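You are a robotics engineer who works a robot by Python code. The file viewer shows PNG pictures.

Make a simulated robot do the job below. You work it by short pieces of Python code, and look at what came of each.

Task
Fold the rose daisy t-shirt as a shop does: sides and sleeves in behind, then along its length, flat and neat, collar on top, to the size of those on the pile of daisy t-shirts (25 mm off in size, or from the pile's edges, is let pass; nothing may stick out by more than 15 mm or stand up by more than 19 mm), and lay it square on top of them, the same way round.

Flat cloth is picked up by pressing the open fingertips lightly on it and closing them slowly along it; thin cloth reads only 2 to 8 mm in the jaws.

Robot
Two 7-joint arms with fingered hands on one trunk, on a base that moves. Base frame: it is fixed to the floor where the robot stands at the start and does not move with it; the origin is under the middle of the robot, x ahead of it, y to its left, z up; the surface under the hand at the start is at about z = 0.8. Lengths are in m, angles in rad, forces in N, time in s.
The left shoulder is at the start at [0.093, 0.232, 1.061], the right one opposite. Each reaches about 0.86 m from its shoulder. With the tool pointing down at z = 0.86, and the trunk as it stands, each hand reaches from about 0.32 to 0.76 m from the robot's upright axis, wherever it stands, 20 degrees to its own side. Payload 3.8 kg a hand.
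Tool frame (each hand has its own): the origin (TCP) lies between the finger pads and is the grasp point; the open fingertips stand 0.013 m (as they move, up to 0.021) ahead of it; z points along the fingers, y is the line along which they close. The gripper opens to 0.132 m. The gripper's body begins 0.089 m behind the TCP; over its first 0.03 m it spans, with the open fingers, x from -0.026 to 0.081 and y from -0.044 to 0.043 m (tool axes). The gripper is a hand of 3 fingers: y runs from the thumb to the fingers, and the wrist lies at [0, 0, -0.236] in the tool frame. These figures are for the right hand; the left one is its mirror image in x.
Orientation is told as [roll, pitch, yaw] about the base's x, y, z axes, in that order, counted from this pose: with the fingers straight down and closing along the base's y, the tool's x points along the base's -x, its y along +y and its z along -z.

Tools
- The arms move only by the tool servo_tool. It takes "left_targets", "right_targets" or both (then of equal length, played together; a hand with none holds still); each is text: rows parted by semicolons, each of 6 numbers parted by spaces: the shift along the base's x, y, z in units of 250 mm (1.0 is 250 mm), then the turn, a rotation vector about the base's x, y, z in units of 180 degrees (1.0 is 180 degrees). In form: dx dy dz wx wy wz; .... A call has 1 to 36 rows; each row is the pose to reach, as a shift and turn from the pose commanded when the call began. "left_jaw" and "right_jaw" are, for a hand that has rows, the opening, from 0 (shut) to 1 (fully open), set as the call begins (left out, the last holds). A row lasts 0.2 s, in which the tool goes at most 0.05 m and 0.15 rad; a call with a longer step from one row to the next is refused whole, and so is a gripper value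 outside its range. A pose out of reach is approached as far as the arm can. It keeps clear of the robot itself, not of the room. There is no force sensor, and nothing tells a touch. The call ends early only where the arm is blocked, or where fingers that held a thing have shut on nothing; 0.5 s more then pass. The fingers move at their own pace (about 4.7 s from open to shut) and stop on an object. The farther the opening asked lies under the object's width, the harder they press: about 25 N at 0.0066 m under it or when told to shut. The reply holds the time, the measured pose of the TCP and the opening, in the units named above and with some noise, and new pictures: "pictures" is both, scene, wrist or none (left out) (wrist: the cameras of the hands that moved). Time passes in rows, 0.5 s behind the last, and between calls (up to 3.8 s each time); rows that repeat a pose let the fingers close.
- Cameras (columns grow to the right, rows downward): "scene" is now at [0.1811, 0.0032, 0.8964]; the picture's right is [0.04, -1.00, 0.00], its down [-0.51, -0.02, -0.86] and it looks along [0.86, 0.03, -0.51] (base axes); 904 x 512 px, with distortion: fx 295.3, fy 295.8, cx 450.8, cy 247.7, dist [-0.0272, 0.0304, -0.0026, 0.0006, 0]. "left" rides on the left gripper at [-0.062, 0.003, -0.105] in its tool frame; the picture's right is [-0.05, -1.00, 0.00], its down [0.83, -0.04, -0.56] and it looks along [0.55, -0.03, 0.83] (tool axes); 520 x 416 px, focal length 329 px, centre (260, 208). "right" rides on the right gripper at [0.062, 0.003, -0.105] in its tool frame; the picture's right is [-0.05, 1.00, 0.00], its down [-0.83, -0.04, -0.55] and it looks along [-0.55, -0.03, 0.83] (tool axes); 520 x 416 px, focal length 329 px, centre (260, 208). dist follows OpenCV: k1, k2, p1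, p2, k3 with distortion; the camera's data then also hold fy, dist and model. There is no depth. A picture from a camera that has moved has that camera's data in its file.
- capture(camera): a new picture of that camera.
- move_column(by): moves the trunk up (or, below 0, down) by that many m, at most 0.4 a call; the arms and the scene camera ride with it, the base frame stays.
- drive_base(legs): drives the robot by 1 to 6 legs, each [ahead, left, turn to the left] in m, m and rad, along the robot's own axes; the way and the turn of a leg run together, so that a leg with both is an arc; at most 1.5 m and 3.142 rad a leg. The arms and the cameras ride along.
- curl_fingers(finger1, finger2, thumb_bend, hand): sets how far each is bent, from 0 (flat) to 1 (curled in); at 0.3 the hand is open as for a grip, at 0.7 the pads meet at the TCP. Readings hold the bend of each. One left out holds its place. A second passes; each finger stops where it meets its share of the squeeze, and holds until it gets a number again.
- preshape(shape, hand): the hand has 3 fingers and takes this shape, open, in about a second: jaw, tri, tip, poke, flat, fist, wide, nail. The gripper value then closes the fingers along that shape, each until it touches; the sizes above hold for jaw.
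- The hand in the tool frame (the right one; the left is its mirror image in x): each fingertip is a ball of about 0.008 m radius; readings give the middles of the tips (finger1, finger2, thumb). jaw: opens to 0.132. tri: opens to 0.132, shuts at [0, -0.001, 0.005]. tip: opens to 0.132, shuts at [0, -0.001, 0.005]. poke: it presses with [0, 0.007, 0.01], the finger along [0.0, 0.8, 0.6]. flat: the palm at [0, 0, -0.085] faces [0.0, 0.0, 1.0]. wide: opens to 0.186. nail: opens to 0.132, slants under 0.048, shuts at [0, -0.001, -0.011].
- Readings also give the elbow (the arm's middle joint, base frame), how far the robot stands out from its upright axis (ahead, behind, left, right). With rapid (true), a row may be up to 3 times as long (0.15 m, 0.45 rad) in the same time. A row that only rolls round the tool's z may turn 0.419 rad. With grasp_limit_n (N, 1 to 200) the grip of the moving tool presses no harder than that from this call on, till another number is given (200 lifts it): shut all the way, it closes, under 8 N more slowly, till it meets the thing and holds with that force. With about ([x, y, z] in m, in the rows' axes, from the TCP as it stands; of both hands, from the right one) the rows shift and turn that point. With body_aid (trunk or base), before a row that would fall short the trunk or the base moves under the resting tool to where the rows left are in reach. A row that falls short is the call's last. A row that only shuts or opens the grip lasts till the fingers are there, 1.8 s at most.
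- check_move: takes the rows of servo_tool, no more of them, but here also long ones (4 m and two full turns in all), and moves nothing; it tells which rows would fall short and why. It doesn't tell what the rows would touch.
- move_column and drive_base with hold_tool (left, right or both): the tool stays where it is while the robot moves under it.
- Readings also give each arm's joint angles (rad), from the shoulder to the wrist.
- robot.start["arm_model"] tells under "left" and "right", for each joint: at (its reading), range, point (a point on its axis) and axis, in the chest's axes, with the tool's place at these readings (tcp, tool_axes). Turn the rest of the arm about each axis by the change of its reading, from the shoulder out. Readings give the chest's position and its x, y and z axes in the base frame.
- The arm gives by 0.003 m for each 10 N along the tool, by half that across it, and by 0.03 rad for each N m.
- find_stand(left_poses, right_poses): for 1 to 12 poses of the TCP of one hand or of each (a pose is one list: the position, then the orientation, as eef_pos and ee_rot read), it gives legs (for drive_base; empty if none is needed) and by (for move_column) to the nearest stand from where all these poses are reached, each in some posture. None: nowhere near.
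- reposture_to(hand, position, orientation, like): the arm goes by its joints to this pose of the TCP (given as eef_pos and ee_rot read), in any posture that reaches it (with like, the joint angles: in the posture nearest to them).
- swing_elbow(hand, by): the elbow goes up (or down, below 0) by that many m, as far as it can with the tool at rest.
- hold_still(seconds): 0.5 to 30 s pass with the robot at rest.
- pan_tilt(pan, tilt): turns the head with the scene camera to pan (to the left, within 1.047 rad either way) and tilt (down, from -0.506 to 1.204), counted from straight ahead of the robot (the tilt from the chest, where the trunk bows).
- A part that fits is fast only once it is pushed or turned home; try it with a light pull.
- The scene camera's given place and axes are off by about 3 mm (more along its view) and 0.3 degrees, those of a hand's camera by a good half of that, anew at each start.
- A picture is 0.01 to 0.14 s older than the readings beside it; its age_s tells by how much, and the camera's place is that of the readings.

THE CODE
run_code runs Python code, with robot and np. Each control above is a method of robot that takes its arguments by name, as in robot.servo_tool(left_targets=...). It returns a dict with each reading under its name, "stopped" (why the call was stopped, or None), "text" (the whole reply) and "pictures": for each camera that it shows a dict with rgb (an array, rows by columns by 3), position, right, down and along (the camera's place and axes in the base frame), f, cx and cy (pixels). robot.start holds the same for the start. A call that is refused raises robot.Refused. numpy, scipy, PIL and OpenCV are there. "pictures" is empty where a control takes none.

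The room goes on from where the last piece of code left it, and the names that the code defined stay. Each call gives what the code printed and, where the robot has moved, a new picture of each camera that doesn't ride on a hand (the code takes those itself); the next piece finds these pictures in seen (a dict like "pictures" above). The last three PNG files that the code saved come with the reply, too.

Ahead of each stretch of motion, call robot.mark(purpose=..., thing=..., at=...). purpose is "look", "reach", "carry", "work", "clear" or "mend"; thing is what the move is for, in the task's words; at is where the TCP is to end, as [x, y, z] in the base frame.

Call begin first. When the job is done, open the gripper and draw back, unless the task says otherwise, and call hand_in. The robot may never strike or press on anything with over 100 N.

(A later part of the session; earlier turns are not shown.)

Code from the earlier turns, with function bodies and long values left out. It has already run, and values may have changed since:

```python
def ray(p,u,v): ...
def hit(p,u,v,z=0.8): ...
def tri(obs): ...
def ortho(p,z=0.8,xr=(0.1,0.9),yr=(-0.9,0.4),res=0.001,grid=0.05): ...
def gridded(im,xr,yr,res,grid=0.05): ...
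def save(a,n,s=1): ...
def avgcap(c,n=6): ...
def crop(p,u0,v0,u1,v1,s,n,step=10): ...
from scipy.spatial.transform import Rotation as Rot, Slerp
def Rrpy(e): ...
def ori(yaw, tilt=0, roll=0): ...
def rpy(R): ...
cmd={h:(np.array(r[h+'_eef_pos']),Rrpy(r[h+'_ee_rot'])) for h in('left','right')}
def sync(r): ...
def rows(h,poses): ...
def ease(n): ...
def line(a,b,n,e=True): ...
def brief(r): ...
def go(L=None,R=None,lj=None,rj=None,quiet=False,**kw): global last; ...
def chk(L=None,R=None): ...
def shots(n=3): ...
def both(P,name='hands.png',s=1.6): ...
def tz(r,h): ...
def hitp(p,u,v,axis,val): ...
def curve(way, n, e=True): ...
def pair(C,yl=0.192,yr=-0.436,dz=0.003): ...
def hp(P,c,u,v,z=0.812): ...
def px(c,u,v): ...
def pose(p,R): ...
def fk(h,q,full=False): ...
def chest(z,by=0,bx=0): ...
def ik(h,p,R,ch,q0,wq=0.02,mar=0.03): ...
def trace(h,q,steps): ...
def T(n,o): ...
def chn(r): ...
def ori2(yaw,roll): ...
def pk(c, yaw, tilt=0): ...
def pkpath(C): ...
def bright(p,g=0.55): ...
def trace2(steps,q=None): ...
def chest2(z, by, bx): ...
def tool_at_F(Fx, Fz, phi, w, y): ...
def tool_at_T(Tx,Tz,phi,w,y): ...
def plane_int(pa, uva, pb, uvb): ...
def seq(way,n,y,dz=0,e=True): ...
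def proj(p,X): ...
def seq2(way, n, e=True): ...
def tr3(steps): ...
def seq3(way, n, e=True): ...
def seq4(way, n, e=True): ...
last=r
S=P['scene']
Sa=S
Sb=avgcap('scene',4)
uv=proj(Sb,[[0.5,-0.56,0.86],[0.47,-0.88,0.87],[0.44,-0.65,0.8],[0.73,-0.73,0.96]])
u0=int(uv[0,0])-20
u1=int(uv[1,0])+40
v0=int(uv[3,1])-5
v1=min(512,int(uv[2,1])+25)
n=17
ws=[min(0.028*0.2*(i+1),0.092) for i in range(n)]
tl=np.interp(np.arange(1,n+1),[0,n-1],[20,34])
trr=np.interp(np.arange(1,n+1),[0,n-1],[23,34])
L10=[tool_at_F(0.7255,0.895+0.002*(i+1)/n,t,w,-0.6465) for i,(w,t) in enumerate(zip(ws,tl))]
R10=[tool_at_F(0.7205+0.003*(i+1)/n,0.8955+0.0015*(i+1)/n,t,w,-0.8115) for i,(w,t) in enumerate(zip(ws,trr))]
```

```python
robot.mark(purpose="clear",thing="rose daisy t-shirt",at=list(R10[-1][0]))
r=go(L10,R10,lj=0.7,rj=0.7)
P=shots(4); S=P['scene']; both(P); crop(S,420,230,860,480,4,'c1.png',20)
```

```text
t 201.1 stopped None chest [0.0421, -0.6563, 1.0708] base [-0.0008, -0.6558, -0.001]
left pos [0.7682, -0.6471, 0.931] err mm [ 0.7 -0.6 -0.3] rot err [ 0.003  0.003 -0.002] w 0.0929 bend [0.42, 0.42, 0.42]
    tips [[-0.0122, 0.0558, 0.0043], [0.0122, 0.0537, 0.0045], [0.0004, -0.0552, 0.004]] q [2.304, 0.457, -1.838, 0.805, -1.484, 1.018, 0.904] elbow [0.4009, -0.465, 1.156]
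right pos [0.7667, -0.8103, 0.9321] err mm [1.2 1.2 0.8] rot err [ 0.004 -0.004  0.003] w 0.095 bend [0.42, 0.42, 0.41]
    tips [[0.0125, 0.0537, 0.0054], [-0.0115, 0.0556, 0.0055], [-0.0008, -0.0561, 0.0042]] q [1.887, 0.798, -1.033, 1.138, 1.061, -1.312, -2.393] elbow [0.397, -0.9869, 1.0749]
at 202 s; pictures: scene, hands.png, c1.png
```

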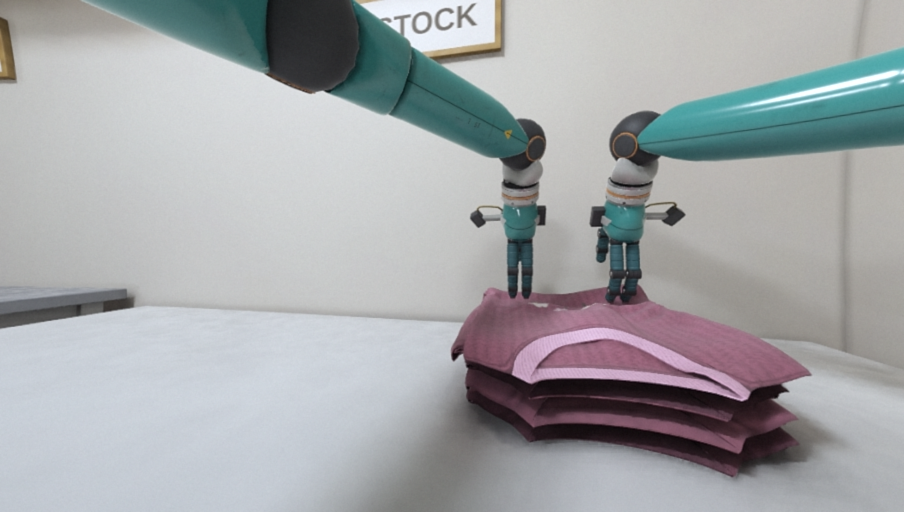

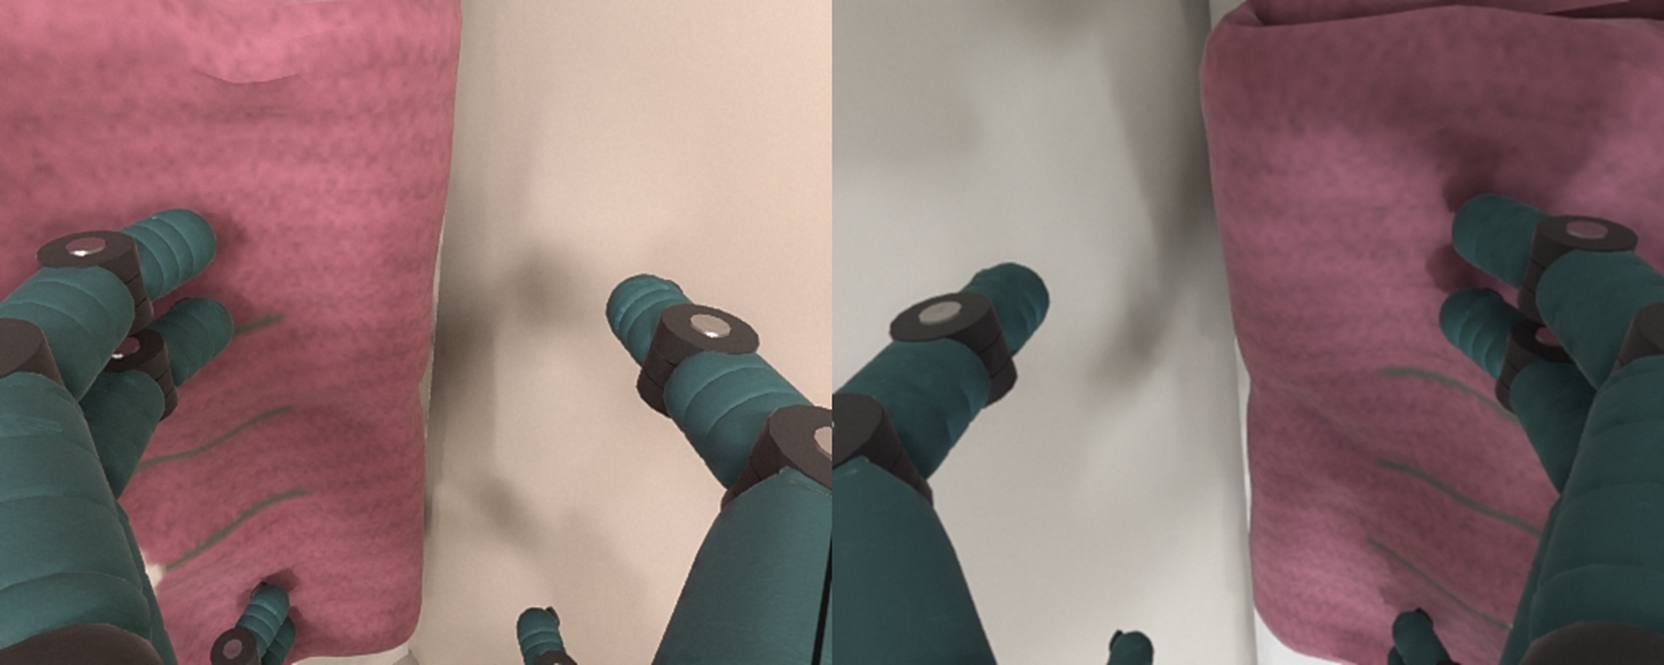

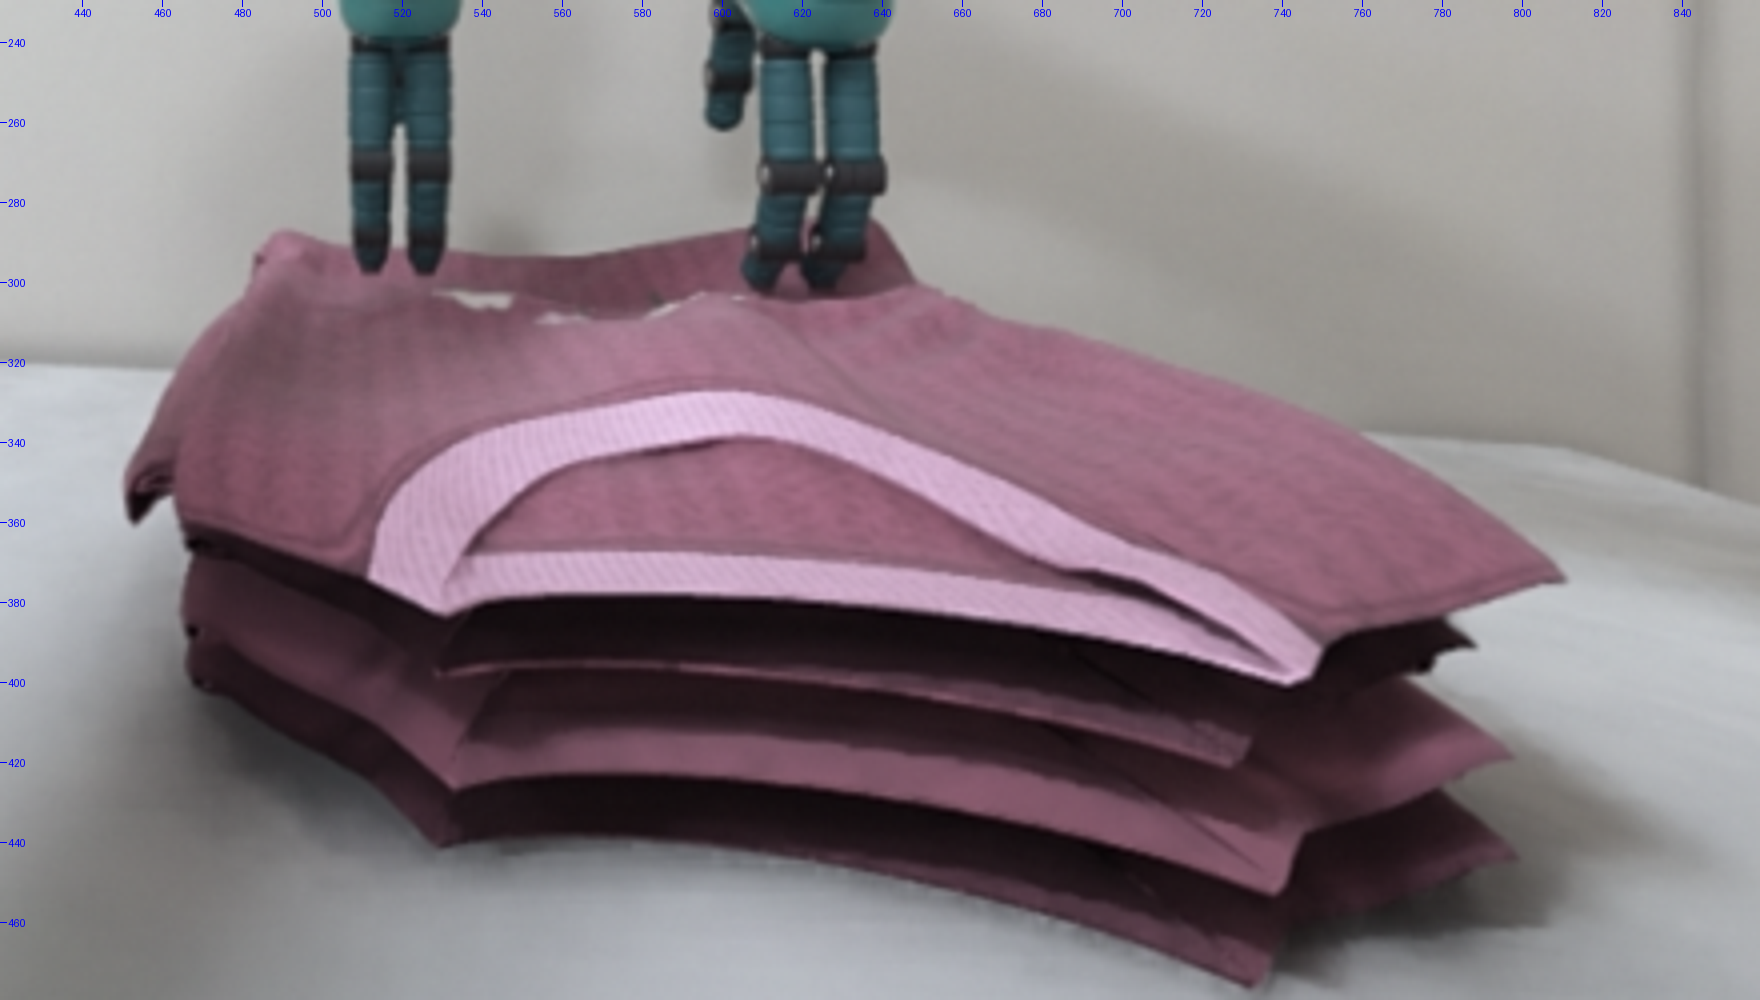

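```python
robot_state=last
P=shots(4); S=P['scene']
for nm,u,v in [('L corner top',490,287),('L hand',520,292),('mid',560,294),('R hand',610,286),('R corner top',636,284)]:
    print(nm,[hitp(S,u,v,0,x).round(3) for x in(0.77,0.79,0.81)])
for c,pts in (('left',[(461,10),(445,200),(430,330),(419,385),(422,500),(420,610),(400,648),(300,660)]),('right',[(1215,30),(1200,80),(1222,250),(1240,345),(1250,390),(1250,500),(1255,610),(1285,650)])):
    for u,v in pts: print(c,u,v,[hp(P,c,u,v,z).round(3) for z in(0.875,0.89,0.905)])
for nm,a,b in [('stem L end',(281,318),(1370,540)),('stem M end',(292,409),(1381,463)),('stem R end',(307,493),(1384,371))]:
    T(nm,[(P['left'],*px('left',*a)),(P['right'],*px('right',*b))])
both(P)
```

```text
L corner top [array([ 0.77 , -0.601,  0.896]), array([ 0.79 , -0.599,  0.893]), array([ 0.81 , -0.598,  0.89 ])]
L hand [array([ 0.77 , -0.659,  0.887]), array([ 0.79 , -0.659,  0.884]), array([ 0.81 , -0.66 ,  0.881])]
mid [array([ 0.77 , -0.733,  0.885]), array([ 0.79 , -0.736,  0.882]), array([ 0.81 , -0.739,  0.879])]
R hand [array([ 0.77 , -0.82 ,  0.902]), array([ 0.79 , -0.826,  0.9  ]), array([ 0.81 , -0.833,  0.898])]
R corner top [array([ 0.77 , -0.864,  0.907]), array([ 0.79 , -0.871,  0.905]), array([ 0.81 , -0.879,  0.902])]
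left 461 10 [array([ 0.817, -0.592,  0.875]), array([ 0.805, -0.591,  0.89 ]), array([ 0.794, -0.59 ,  0.905])]
left 445 200 [array([ 0.817, -0.648,  0.875]), array([ 0.805, -0.641,  0.89 ]), array([ 0.793, -0.635,  0.905])]
left 430 330 [array([ 0.814, -0.701,  0.875]), array([ 0.803, -0.689,  0.89 ]), array([ 0.792, -0.677,  0.905])]
left 419 385 [array([ 0.811, -0.728,  0.875]), array([ 0.8  , -0.713,  0.89 ]), array([ 0.789, -0.698,  0.905])]
left 422 500 [array([ 0.818, -0.807,  0.875]), array([ 0.806, -0.784,  0.89 ]), array([ 0.794, -0.76 ,  0.905])]
left 420 610 [array([ 0.823, -0.918,  0.875]), array([ 0.811, -0.882,  0.89 ]), array([ 0.798, -0.847,  0.905])]
left 400 648 [array([ 0.809, -0.95 ,  0.875]), array([ 0.798, -0.911,  0.89 ]), array([ 0.787, -0.873,  0.905])]
left 300 660 [array([ 0.744, -0.889,  0.875]), array([ 0.74 , -0.857,  0.89 ]), array([ 0.736, -0.825,  0.905])]
right 1215 30 [array([ 0.812, -0.86 ,  0.875]), array([ 0.801, -0.861,  0.89 ]), array([ 0.789, -0.862,  0.905])]
right 1200 80 [array([ 0.82 , -0.846,  0.875]), array([ 0.807, -0.849,  0.89 ]), array([ 0.795, -0.852,  0.905])]
right 1222 250 [array([ 0.817, -0.788,  0.875]), array([ 0.805, -0.797,  0.89 ]), array([ 0.793, -0.806,  0.905])]
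right 1240 345 [array([ 0.812, -0.747,  0.875]), array([ 0.8 , -0.76,  0.89]), array([ 0.789, -0.774,  0.905])]
right 1250 390 [array([ 0.808, -0.724,  0.875]), array([ 0.797, -0.74 ,  0.89 ]), array([ 0.786, -0.756,  0.905])]
right 1250 500 [array([ 0.812, -0.648,  0.875]), array([ 0.801, -0.672,  0.89 ]), array([ 0.789, -0.696,  0.905])]
right 1255 610 [array([ 0.815, -0.538,  0.875]), array([ 0.803, -0.574,  0.89 ]), array([ 0.792, -0.609,  0.905])]
right 1285 650 [array([ 0.793, -0.512,  0.875]), array([ 0.784, -0.55 ,  0.89 ]), array([ 0.774, -0.588,  0.905])]
stem L end [ 0.7487 -0.6724  0.8815] [0.003, 0.003]
stem M end [ 0.7504 -0.714   0.8764] [0.0034, 0.0034]
stem R end [ 0.7527 -0.759   0.8776] [0.003, 0.003]
at 202 s; pictures: hands.png
```

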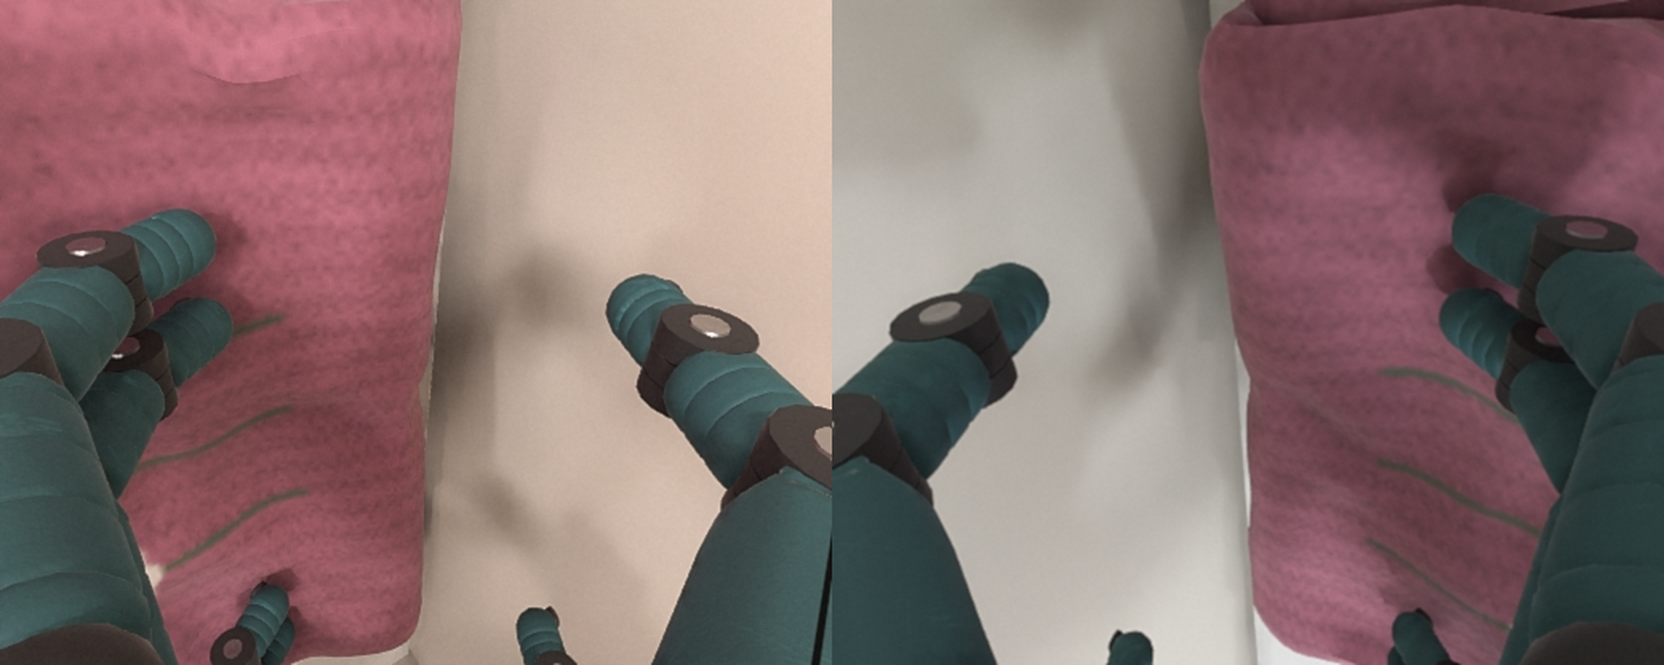

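```python
def cam_at(c,pos,R):
    # camera of hand c for another tool pose, from the present mount
    p0=np.array(last[c+'_eef_pos']); Q0=Rrpy(last[c+'_ee_rot']); D=R@Q0.T
    q=dict(P[c]); q['position']=np.array(pos)+D@(np.array(P[c]['position'])-p0)
    for k in('right','down','along'): q[k]=D@np.array(P[c][k])
    return q
def withrot(t,e): return Rot.from_rotvec(e).as_matrix()@ori(90,t)
A1={'left':cam_at('left',[0.7291,-0.6465,0.9035],withrot(20,[0.003,0.005,-0.004])),'right':cam_at('right',[0.7226,-0.8107,0.9037],withrot(23,[0.004,-0.008,0.005]))}
A2={'left':cam_at('left',[0.7145,-0.6475,0.9027],withrot(18,[0,-0.002,-0.002])),'right':cam_at('right',[0.703,-0.8109,0.9041],withrot(29,[0.002,-0.002,0.001]))}
A3={'left':cam_at('left',[0.6817,-0.629,0.9815],withrot(18,[-0.003,0,-0.002]))}
A4={'left':cam_at('left',[0.5885,-0.6454,1.0484],withrot(17,[-0.003,0.002,0])),'right':cam_at('right',[0.5829,-0.8091,1.0434],withrot(33,[-0.001,-0.002,0]))}
T('pile far-left corner',[(A1['left'],*px('left',640,32)),(A2['left'],*px('left',691,31)),(A3['left'],*px('left',610,63)),(A4['left'],*px('left',690,21))])
T('pile far-right corner',[(A1['right'],*px('right',1059,32)),(A2['right'],*px('right',1045,28)),(A4['right'],*px('right',1116,6))])
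for c,pts in (('left',[(641,40),(610,230),(560,410),(505,560),(490,578)]),('right',[(1054,45),(1075,200),(1115,420),(1150,555),(1165,575)])):
    for u,v in pts: print(c,u,v,[hp(A1,c,u,v,z).round(3) for z in(0.845,0.852,0.86)])
```

```text
pile far-left corner [ 0.815  -0.5945  0.8513] [0.0011, 0.0009, 0.0002, 0.0019]
pile far-right corner [ 0.8051 -0.8617  0.8493] [0.0007, 0.0011, 0.0014]
left 641 40 [array([ 0.823, -0.597,  0.845]), array([ 0.817, -0.596,  0.852]), array([ 0.81 , -0.596,  0.86 ])]
left 610 230 [array([ 0.83 , -0.662,  0.845]), array([ 0.824, -0.658,  0.852]), array([ 0.817, -0.655,  0.86 ])]
left 560 410 [array([ 0.829, -0.755,  0.845]), array([ 0.823, -0.748,  0.852]), array([ 0.816, -0.739,  0.86 ])]
left 505 560 [array([ 0.817, -0.873,  0.845]), array([ 0.812, -0.86 ,  0.852]), array([ 0.805, -0.845,  0.86 ])]
left 490 578 [array([ 0.809, -0.888,  0.845]), array([ 0.804, -0.874,  0.852]), array([ 0.798, -0.859,  0.86 ])]
right 1054 45 [array([ 0.813, -0.857,  0.845]), array([ 0.806, -0.858,  0.852]), array([ 0.799, -0.859,  0.86 ])]
right 1075 200 [array([ 0.82 , -0.805,  0.845]), array([ 0.813, -0.808,  0.852]), array([ 0.806, -0.811,  0.86 ])]
right 1115 420 [array([ 0.828, -0.686,  0.845]), array([ 0.821, -0.695,  0.852]), array([ 0.813, -0.704,  0.86 ])]
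right 1150 555 [array([ 0.828, -0.568,  0.845]), array([ 0.821, -0.582,  0.852]), array([ 0.813, -0.598,  0.86 ])]
right 1165 575 [array([ 0.82 , -0.55 ,  0.845]), array([ 0.813, -0.565,  0.852]), array([ 0.806, -0.582,  0.86 ])]
at 202 s; pictures: none, as the robot has not moved
```

```python
n=20
# right: finger path (x,z,y), jaw closing from 0.095 to 0.03
wayR=np.array([(0.7235,0.897,-0.8115),(0.735,0.916,-0.817),(0.76,0.927,-0.83),(0.781,0.921,-0.838),(0.786,0.903,-0.839),(0.789,0.886,-0.839)])
C=curve(wayR,n)
R11=[tool_at_F(x,z,34,max(0.094-0.028*0.2*(i+1),0.03),y) for i,(x,z,y) in enumerate(C)]
print(np.array([p for p,_ in R11]).round(3))
print('thumb x',[round(float((p-R[:,1]*(max(0.094-0.028*0.2*(i+1),0.03)/2+0.008))[0]),3) for i,(p,R) in enumerate(R11)])
wayL=np.array([(0.7675,0.9313,-0.6465,90,34),(0.757,0.965,-0.64,86,32),(0.72,1.0,-0.615,62,24),(0.66,1.015,-0.575,25,12),(0.60,1.01,-0.55,0,5)])
L11=[((x,y,z),ori(yw,t)) for x,z,y,yw,t in curve(wayL,n)]
chk(L11,R11)
```

```text
[[ 0.765 -0.812  0.934]
 [ 0.764 -0.813  0.936]
 [ 0.764 -0.814  0.938]
 [ 0.765 -0.815  0.941]
 [ 0.766 -0.817  0.943]
 [ 0.768 -0.819  0.945]
 [ 0.771 -0.822  0.946]
 [ 0.775 -0.826  0.948]
 [ 0.779 -0.829  0.948]
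 [ 0.784 -0.832  0.946]
 [ 0.789 -0.835  0.943]
 [ 0.795 -0.837  0.94 ]
 [ 0.798 -0.838  0.937]
 [ 0.8   -0.839  0.931]
 [ 0.801 -0.839  0.925]
 [ 0.802 -0.839  0.919]
 [ 0.803 -0.839  0.914]
 [ 0.804 -0.839  0.91 ]
 [ 0.805 -0.839  0.906]
 [ 0.805 -0.839  0.903]]
thumb x [0.808, 0.805, 0.803, 0.801, 0.8, 0.8, 0.801, 0.802, 0.804, 0.806, 0.809, 0.814, 0.817, 0.819, 0.82, 0.822, 0.823, 0.823, 0.824, 0.824]
every row is in reach
left fingertips at the last pose, as now bent (base frame): [[0.613, -0.496, 1.006], [0.589, -0.497, 1.004], [0.601, -0.606, 1.005]]
right fingertips at the last pose, as now bent (base frame): [[0.764, -0.85, 0.869], [0.764, -0.826, 0.869], [0.855, -0.838, 0.932]]
at 202 s; pictures: scene
```

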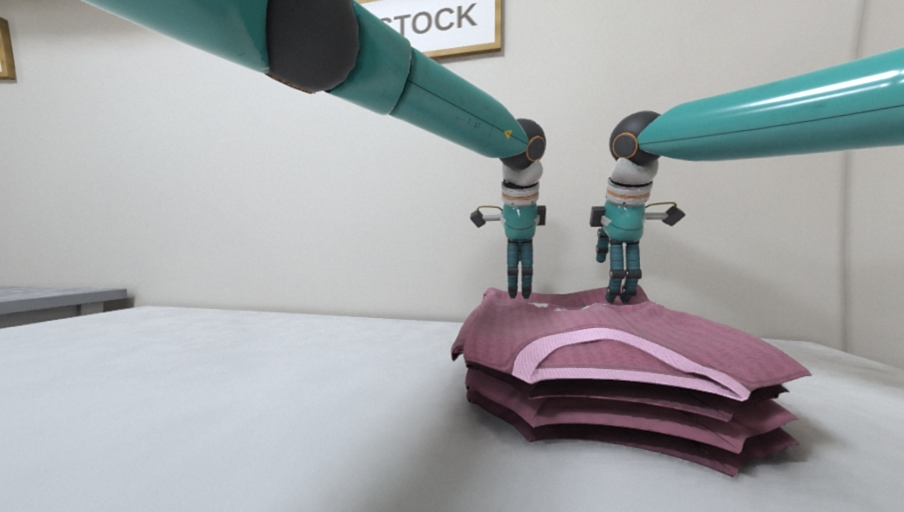

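```python
wayR[-1,1]=0.883
C=curve(wayR,17)
R11=[tool_at_F(x,z,34,max(0.094-0.028*0.2*(i+1),0.03),y) for i,(x,z,y) in enumerate(C)]
R11+=[R11[-1]]
R11+=line(R11[-1],((0.78,-0.842,0.975),ori(90,32)),6)
L11=[((x,y,z),ori(yw,t)) for x,z,y,yw,t in curve(wayL,len(R11))]
robot.mark(purpose="work",thing="rose daisy t-shirt",at=[0.805,-0.839,0.9])
r=go(L11,R11,rj=0.23)
P=shots(4); S=P['scene']; both(P); crop(S,420,230,860,480,4,'c1.png',20)
```

```text
t 206.8 stopped None chest [0.042, -0.6562, 1.0705] base [-0.0008, -0.6557, -0.001]
left pos [0.6005, -0.5501, 1.0094] err mm [ 0.5 -0.1 -0.6] rot err [-0.002  0.     0.002] w 0.0929 bend [0.42, 0.42, 0.42]
    tips [[-0.0122, 0.0558, 0.0043], [0.0122, 0.0537, 0.0045], [0.0004, -0.0552, 0.004]] q [2.416, 0.892, -1.625, 1.283, -1.194, 1.557, -0.691] elbow [0.37, -0.339, 1.219]
right pos [0.7808, -0.8409, 0.9759] err mm [0.8 1.1 0.9] rot err [-0.004 -0.004  0.005] w 0.0298 bend [0.61, 0.61, 0.61]
    tips [[0.012, 0.0234, 0.0045], [-0.0115, 0.0228, 0.005], [0.0001, -0.0253, 0.005]] q [1.983, 0.796, -1.025, 0.96, 1.148, -1.356, -2.564] elbow [0.3989, -0.978, 1.1029]
at 207 s; pictures: scene, hands.png, c1.png
```

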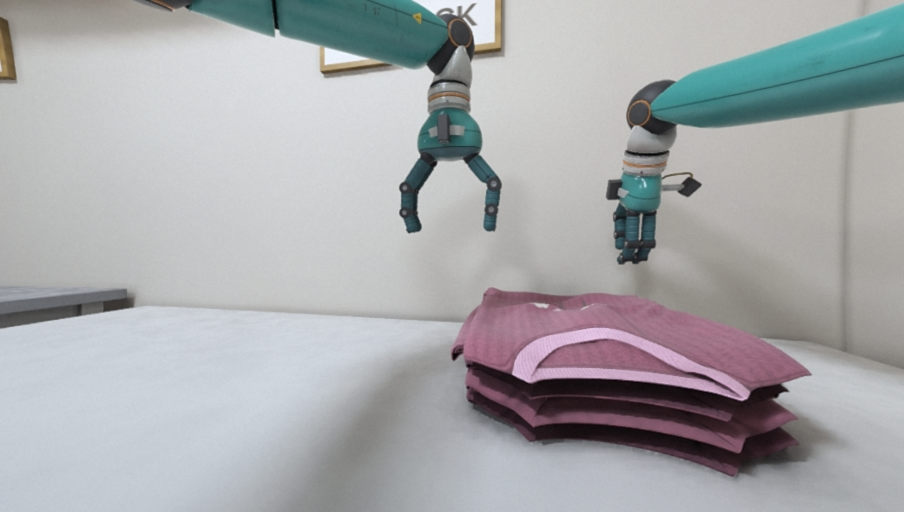

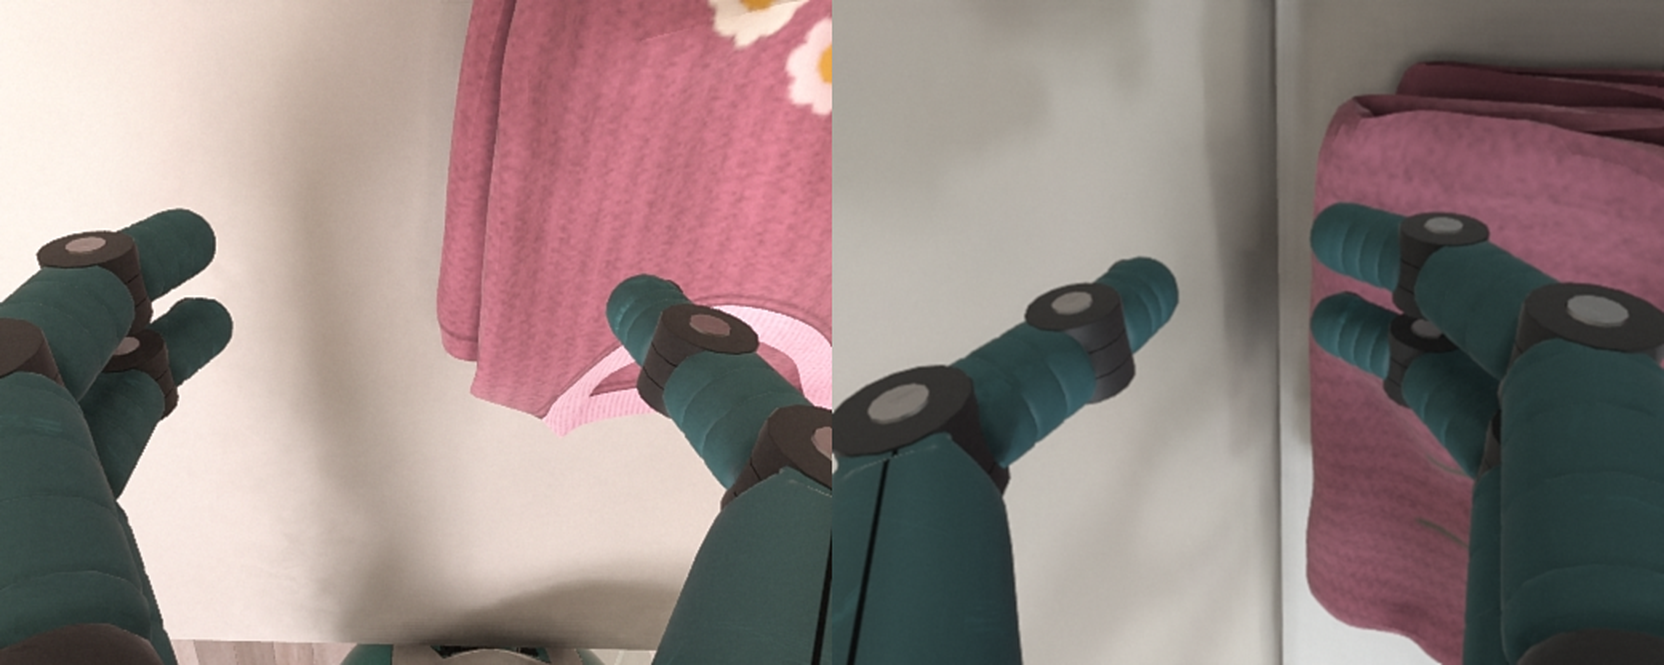

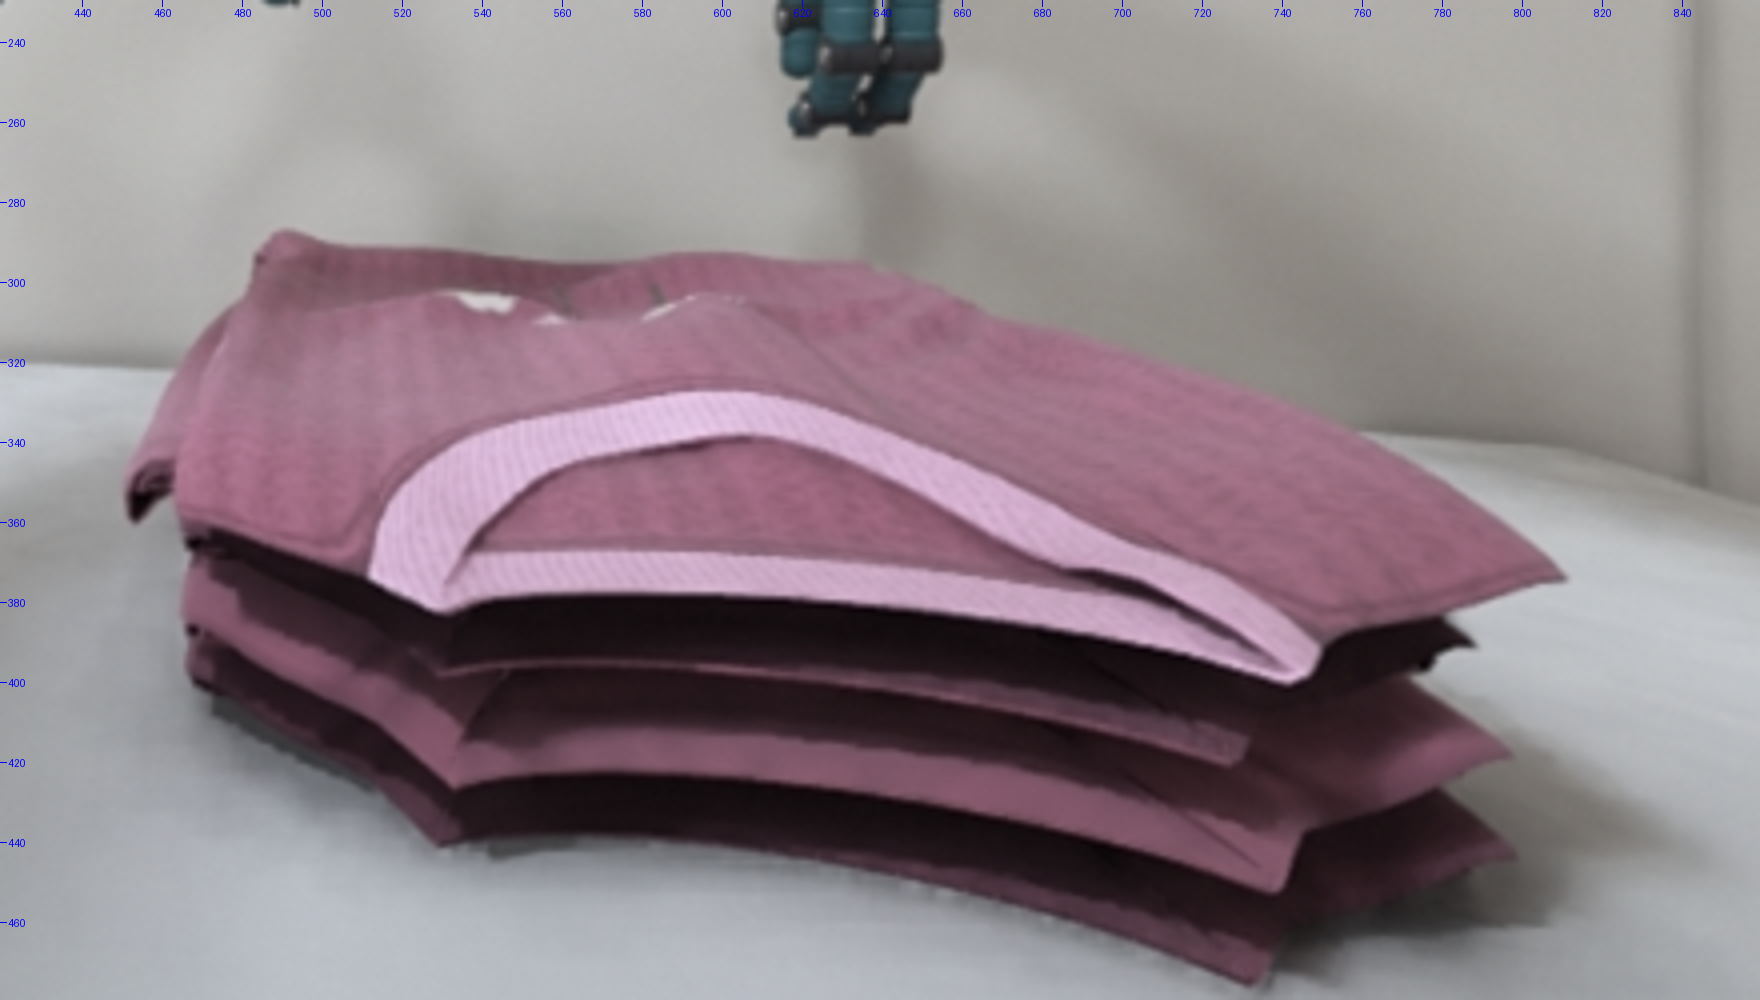

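```python
P=shots(4); S=P['scene']
T('hem L corner',[(P['left'],*px('left',443,352)),(S,451.5,352)])
T('sh L',[(P['left'],*px('left',471,392)),(S,464,357)])
T('collar L',[(P['left'],*px('left',561,436)),(S,531,383.5)])
T('seam L',[(P['left'],*px('left',544,418)),(S,511.5,374)])
for u,v in [(441,340),(437,315),(441,250),(449,150),(462,60),(474,0)]: print('B edge',[hp(P,'left',u,v,z).round(3) for z in(0.855,0.865)])
for u,v in [(471,390),(477,350),(483,250),(491,150),(503,60),(516,0)]: print('A edge',[hp(P,'left',u,v,z).round(3) for z in(0.868,0.878)])
for u,v in [(1310,450),(1308,570),(1312,180),(1330,120),(1352,98),(1360,113),(1500,118),(1655,140),(1500,98),(1650,112),(1410,68),(1650,72),(1345,625),(1400,637),(1435,662)]: print('R cam',u,v,[hp(P,'right',u,v,z).round(3) for z in(0.85,0.865,0.88)])
for nm,u,v in [('L corner top',490,287),('L hand',520,291),('mid',560,295),('R hand',600,292),('R corner top',636,295)]:
    print(nm,[hitp(S,u,v,0,x).round(3) for x in(0.74,0.77,0.80)])
save(P['left']['rgb'][0:300,230:520],'c1.png',4)
```

```text
hem L corner [ 0.4987 -0.5741  0.8583] [0.0023, 0.0023]
sh L [ 0.4746 -0.592   0.8627] [0.0019, 0.0019]
collar L [ 0.439  -0.6544  0.8568] [0.0024, 0.0024]
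seam L [ 0.4538 -0.6395  0.8579] [0.0012, 0.0012]
B edge [array([ 0.504, -0.57 ,  0.855]), array([ 0.51 , -0.57 ,  0.865])]
B edge [array([ 0.52 , -0.567,  0.855]), array([ 0.525, -0.566,  0.865])]
B edge [array([ 0.558, -0.566,  0.855]), array([ 0.562, -0.566,  0.865])]
B edge [array([ 0.609, -0.566,  0.855]), array([ 0.61 , -0.565,  0.865])]
B edge [array([ 0.647, -0.569,  0.855]), array([ 0.647, -0.568,  0.865])]
B edge [array([ 0.67 , -0.572,  0.855]), array([ 0.669, -0.571,  0.865])]
A edge [array([ 0.479, -0.589,  0.868]), array([ 0.486, -0.587,  0.878])]
A edge [array([ 0.506, -0.59 ,  0.868]), array([ 0.512, -0.588,  0.878])]
A edge [array([ 0.564, -0.586,  0.868]), array([ 0.568, -0.585,  0.878])]
A edge [array([ 0.612, -0.584,  0.868]), array([ 0.614, -0.583,  0.878])]
A edge [array([ 0.648, -0.585,  0.868]), array([ 0.649, -0.583,  0.878])]
A edge [array([ 0.67 , -0.587,  0.868]), array([ 0.669, -0.586,  0.878])]
R cam 1310 450 [array([ 0.822, -0.656,  0.85 ]), array([ 0.815, -0.674,  0.865]), array([ 0.808, -0.691,  0.88 ])]
R cam 1308 570 [array([ 0.821, -0.528,  0.85 ]), array([ 0.814, -0.554,  0.865]), array([ 0.807, -0.581,  0.88 ])]
R cam 1312 180 [array([ 0.825, -0.827,  0.85 ]), array([ 0.818, -0.832,  0.865]), array([ 0.81 , -0.837,  0.88 ])]
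R cam 1330 120 [array([ 0.818, -0.853,  0.85 ]), array([ 0.811, -0.856,  0.865]), array([ 0.804, -0.86 ,  0.88 ])]
R cam 1352 98 [array([ 0.808, -0.862,  0.85 ]), array([ 0.802, -0.865,  0.865]), array([ 0.796, -0.868,  0.88 ])]
R cam 1360 113 [array([ 0.805, -0.856,  0.85 ]), array([ 0.799, -0.86 ,  0.865]), array([ 0.793, -0.863,  0.88 ])]
R cam 1500 118 [array([ 0.753, -0.858,  0.85 ]), array([ 0.75 , -0.861,  0.865]), array([ 0.748, -0.864,  0.88 ])]
R cam 1655 140 [array([ 0.706, -0.855,  0.85 ]), array([ 0.707, -0.858,  0.865]), array([ 0.708, -0.862,  0.88 ])]
R cam 1500 98 [array([ 0.754, -0.865,  0.85 ]), array([ 0.752, -0.867,  0.865]), array([ 0.749, -0.87 ,  0.88 ])]
R cam 1650 112 [array([ 0.71 , -0.863,  0.85 ]), array([ 0.711, -0.866,  0.865]), array([ 0.712, -0.869,  0.88 ])]
R cam 1410 68 [array([ 0.787, -0.873,  0.85 ]), array([ 0.782, -0.875,  0.865]), array([ 0.777, -0.877,  0.88 ])]
R cam 1650 72 [array([ 0.714, -0.874,  0.85 ]), array([ 0.714, -0.876,  0.865]), array([ 0.715, -0.878,  0.88 ])]
R cam 1345 625 [array([ 0.788, -0.481,  0.85 ]), array([ 0.783, -0.511,  0.865]), array([ 0.778, -0.541,  0.88 ])]
R cam 1400 637 [array([ 0.747, -0.505,  0.85 ]), array([ 0.745, -0.534,  0.865]), array([ 0.743, -0.562,  0.88 ])]
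R cam 1435 662 [array([ 0.721, -0.498,  0.85 ]), array([ 0.721, -0.527,  0.865]), array([ 0.721, -0.555,  0.88 ])]
L corner top [array([ 0.74 , -0.602,  0.899]), array([ 0.77 , -0.601,  0.895]), array([ 0.8  , -0.599,  0.892])]
L hand [array([ 0.74 , -0.658,  0.893]), array([ 0.77 , -0.658,  0.889]), array([ 0.8  , -0.66 ,  0.885])]
mid [array([ 0.74 , -0.728,  0.888]), array([ 0.77 , -0.733,  0.883]), array([ 0.8  , -0.737,  0.879])]
R hand [array([ 0.74 , -0.795,  0.895]), array([ 0.77 , -0.803,  0.891]), array([ 0.8  , -0.812,  0.887])]
R corner top [array([ 0.74 , -0.852,  0.891]), array([ 0.77 , -0.864,  0.887]), array([ 0.8  , -0.875,  0.882])]
at 207 s; pictures: c1.png
```

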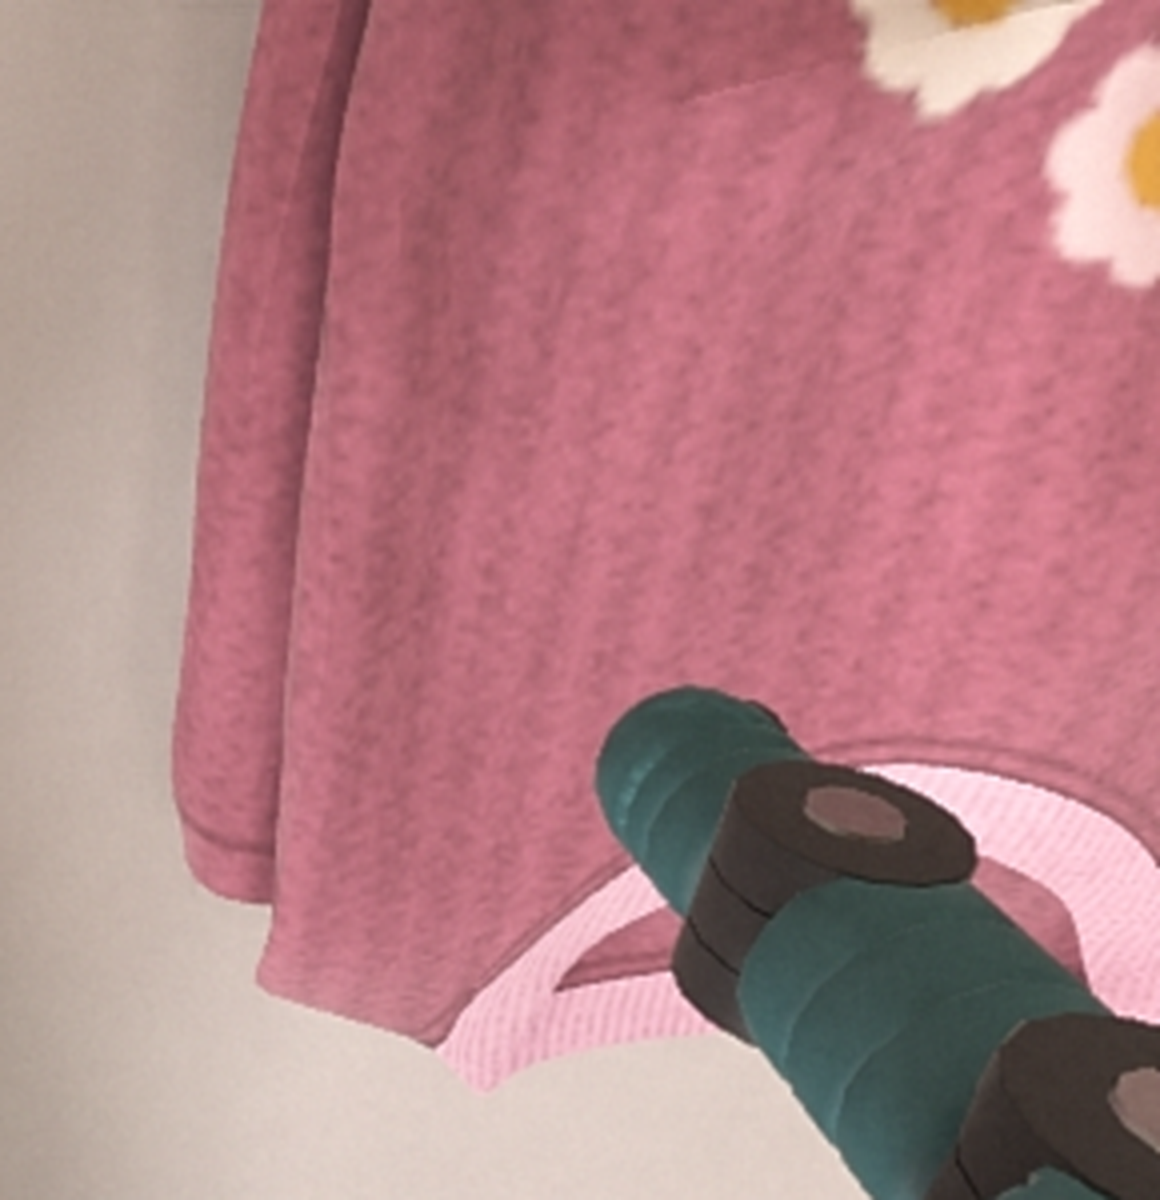

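```python
def ikp(h,poses,chz=1.0707):
    q=np.array(last[h+'_joint angles'])
    for p,R in poses:
        for k in range(4): q,e,er,el=ik(h,p,R,chest(chz,-0.656,0),q)
    return q.round(2),round(e,3),round(er,3),el.round(3)
wayL=np.array([(0.60,1.01,-0.55,0,5),(0.595,0.975,-0.535,32,3),(0.589,0.93,-0.528,66,1),(0.586,0.89,-0.528,82,0),(0.585,0.859,-0.536,84,0)])
n=16
L12=[((x,y,z),ori(yw,t)) for x,z,y,yw,t in curve(wayL,n)]
for tgt in [((0.62,-0.87,1.0),ori(90,30)),((0.60,-0.87,1.0),ori(90,15)),((0.58,-0.895,0.87),ori(96,0)),((0.58,-0.895,0.87),ori(96,30))]:
    print(tgt[0],ikp('right',line(cmd['right'],tgt,10)))
R12=line(cmd['right'],((0.62,-0.865,1.0),ori(90,25)),n)
chk(L12,R12)
```

```text
(0.62, -0.87, 1.0) (array([ 1.83,  1.2 , -0.93,  1.77,  1.29, -1.57, -2.19]), np.float64(0.0), np.float64(0.0), array([ 0.329, -1.097,  1.114]))
(0.6, -0.87, 1.0) (array([ 1.9 ,  1.12, -0.93,  1.57,  1.47, -1.76, -2.28]), np.float64(0.0), np.float64(0.0), array([ 0.346, -1.073,  1.121]))
(0.58, -0.895, 0.87) (array([ 1.7 ,  1.08, -1.  ,  1.47,  1.52, -1.71, -2.48]), np.float64(0.0), np.float64(0.0), array([ 0.347, -1.078,  1.066]))
(0.58, -0.895, 0.87) (array([ 1.55,  1.32, -1.01,  2.02,  1.11, -1.34, -2.14]), np.float64(0.0), np.float64(0.0), array([ 0.29, -1.14,  1.07]))
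every row is in reach
left fingertips at the last pose, as now bent (base frame): [[0.532, -0.519, 0.854], [0.531, -0.543, 0.854], [0.64, -0.542, 0.854]]
right fingertips at the last pose, as now bent (base frame): [[0.602, -0.876, 0.986], [0.602, -0.852, 0.986], [0.645, -0.864, 1.008]]
at 207 s; pictures: scene
```

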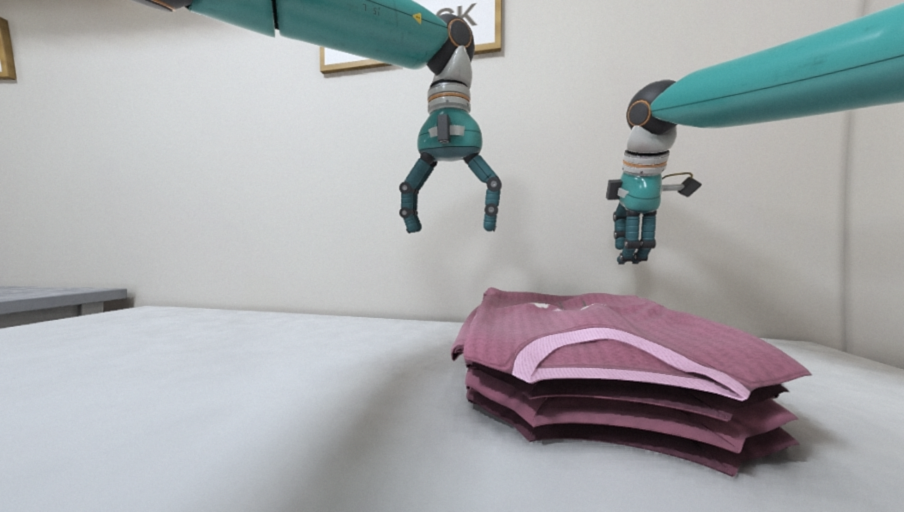

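```python
R12=line(cmd['right'],((0.59,-0.905,0.945),ori(96,0)),n)
chk(L12,R12)
robot.mark(purpose="reach",thing="rose daisy t-shirt",at=[0.585,-0.536,0.859])
r=go(L12,R12,rj=0.7); print(r['stands out'])
P=shots(4); S=P['scene']; both(P); crop(S,400,230,900,480,3,'c1.png',20)
```

```text
every row is in reach
left fingertips at the last pose, as now bent (base frame): [[0.532, -0.519, 0.854], [0.531, -0.543, 0.854], [0.64, -0.542, 0.854]]
right fingertips at the last pose, as now bent (base frame): [[0.57, -0.919, 0.941], [0.567, -0.895, 0.941], [0.616, -0.902, 0.942]]
Traceback (most recent call last):
  File "code105", line 5, in <module>
    r=go(L12,R12,rj=0.7); print(r['stands out'])
  File "code6", line 37, in go
    r=robot.servo_tool(**a); last=r
Refused: row 5 steps farther than a row can; nothing moved
at 207 s; pictures: scene
```

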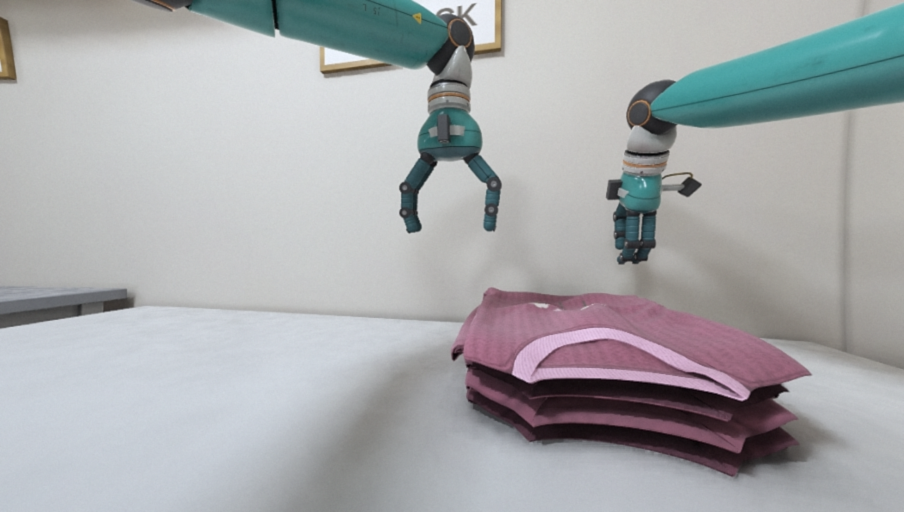

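```python
n=19
L12=[((x,y,z),ori(yw,t)) for x,z,y,yw,t in curve(wayL,n)]
R12=line(cmd['right'],((0.59,-0.905,0.945),ori(96,0)),n)
def maxstep(h,Ls):
    Ls=[cmd[h]]+list(Ls)
    return max(np.linalg.norm(np.array(b[0])-a[0]) for a,b in zip(Ls,Ls[1:])),max(np.linalg.norm(Rot.from_matrix(b[1]@a[1].T).as_rotvec()) for a,b in zip(Ls,Ls[1:]))
print(maxstep('left',L12),maxstep('right',R12))
r=go(L12,R12,rj=0.7); print(r['stands out'])
P=shots(4); S=P['scene']; both(P); crop(S,400,230,900,480,3,'c1.png',20)
```

```text
(np.float64(0.00999745185898089), np.float64(0.13683920361301988)) (np.float64(0.013308938578690241), np.float64(0.037346784360117645))
t 211.2 stopped None chest [0.0422, -0.6561, 1.0704] base [-0.0008, -0.6557, -0.001]
left pos [0.5863, -0.5369, 0.8588] err mm [ 1.3 -0.9 -0.2] rot err [ 0.     0.    -0.003] w 0.0929 bend [0.42, 0.42, 0.42]
    tips [[-0.0122, 0.0558, 0.0043], [0.0122, 0.0537, 0.0045], [0.0004, -0.0552, 0.004]] q [2.293, 0.88, -1.869, 1.412, -1.157, 1.251, 0.78] elbow [0.385, -0.3319, 1.1781]
right pos [0.5911, -0.9043, 0.9463] err mm [1.1 0.7 1.3] rot err [0.004 0.    0.   ] w 0.0914 bend [0.42, 0.42, 0.43]
    tips [[0.0116, 0.0539, 0.0046], [-0.0119, 0.055, 0.0055], [-0.0004, -0.0555, 0.005]] q [1.904, 1.117, -1.044, 1.389, 1.62, -1.81, -2.529] elbow [0.3537, -1.0731, 1.1098]
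[0.67, 0.28, 0.4, 0.49]
at 211 s; pictures: scene, hands.png, c1.png
```

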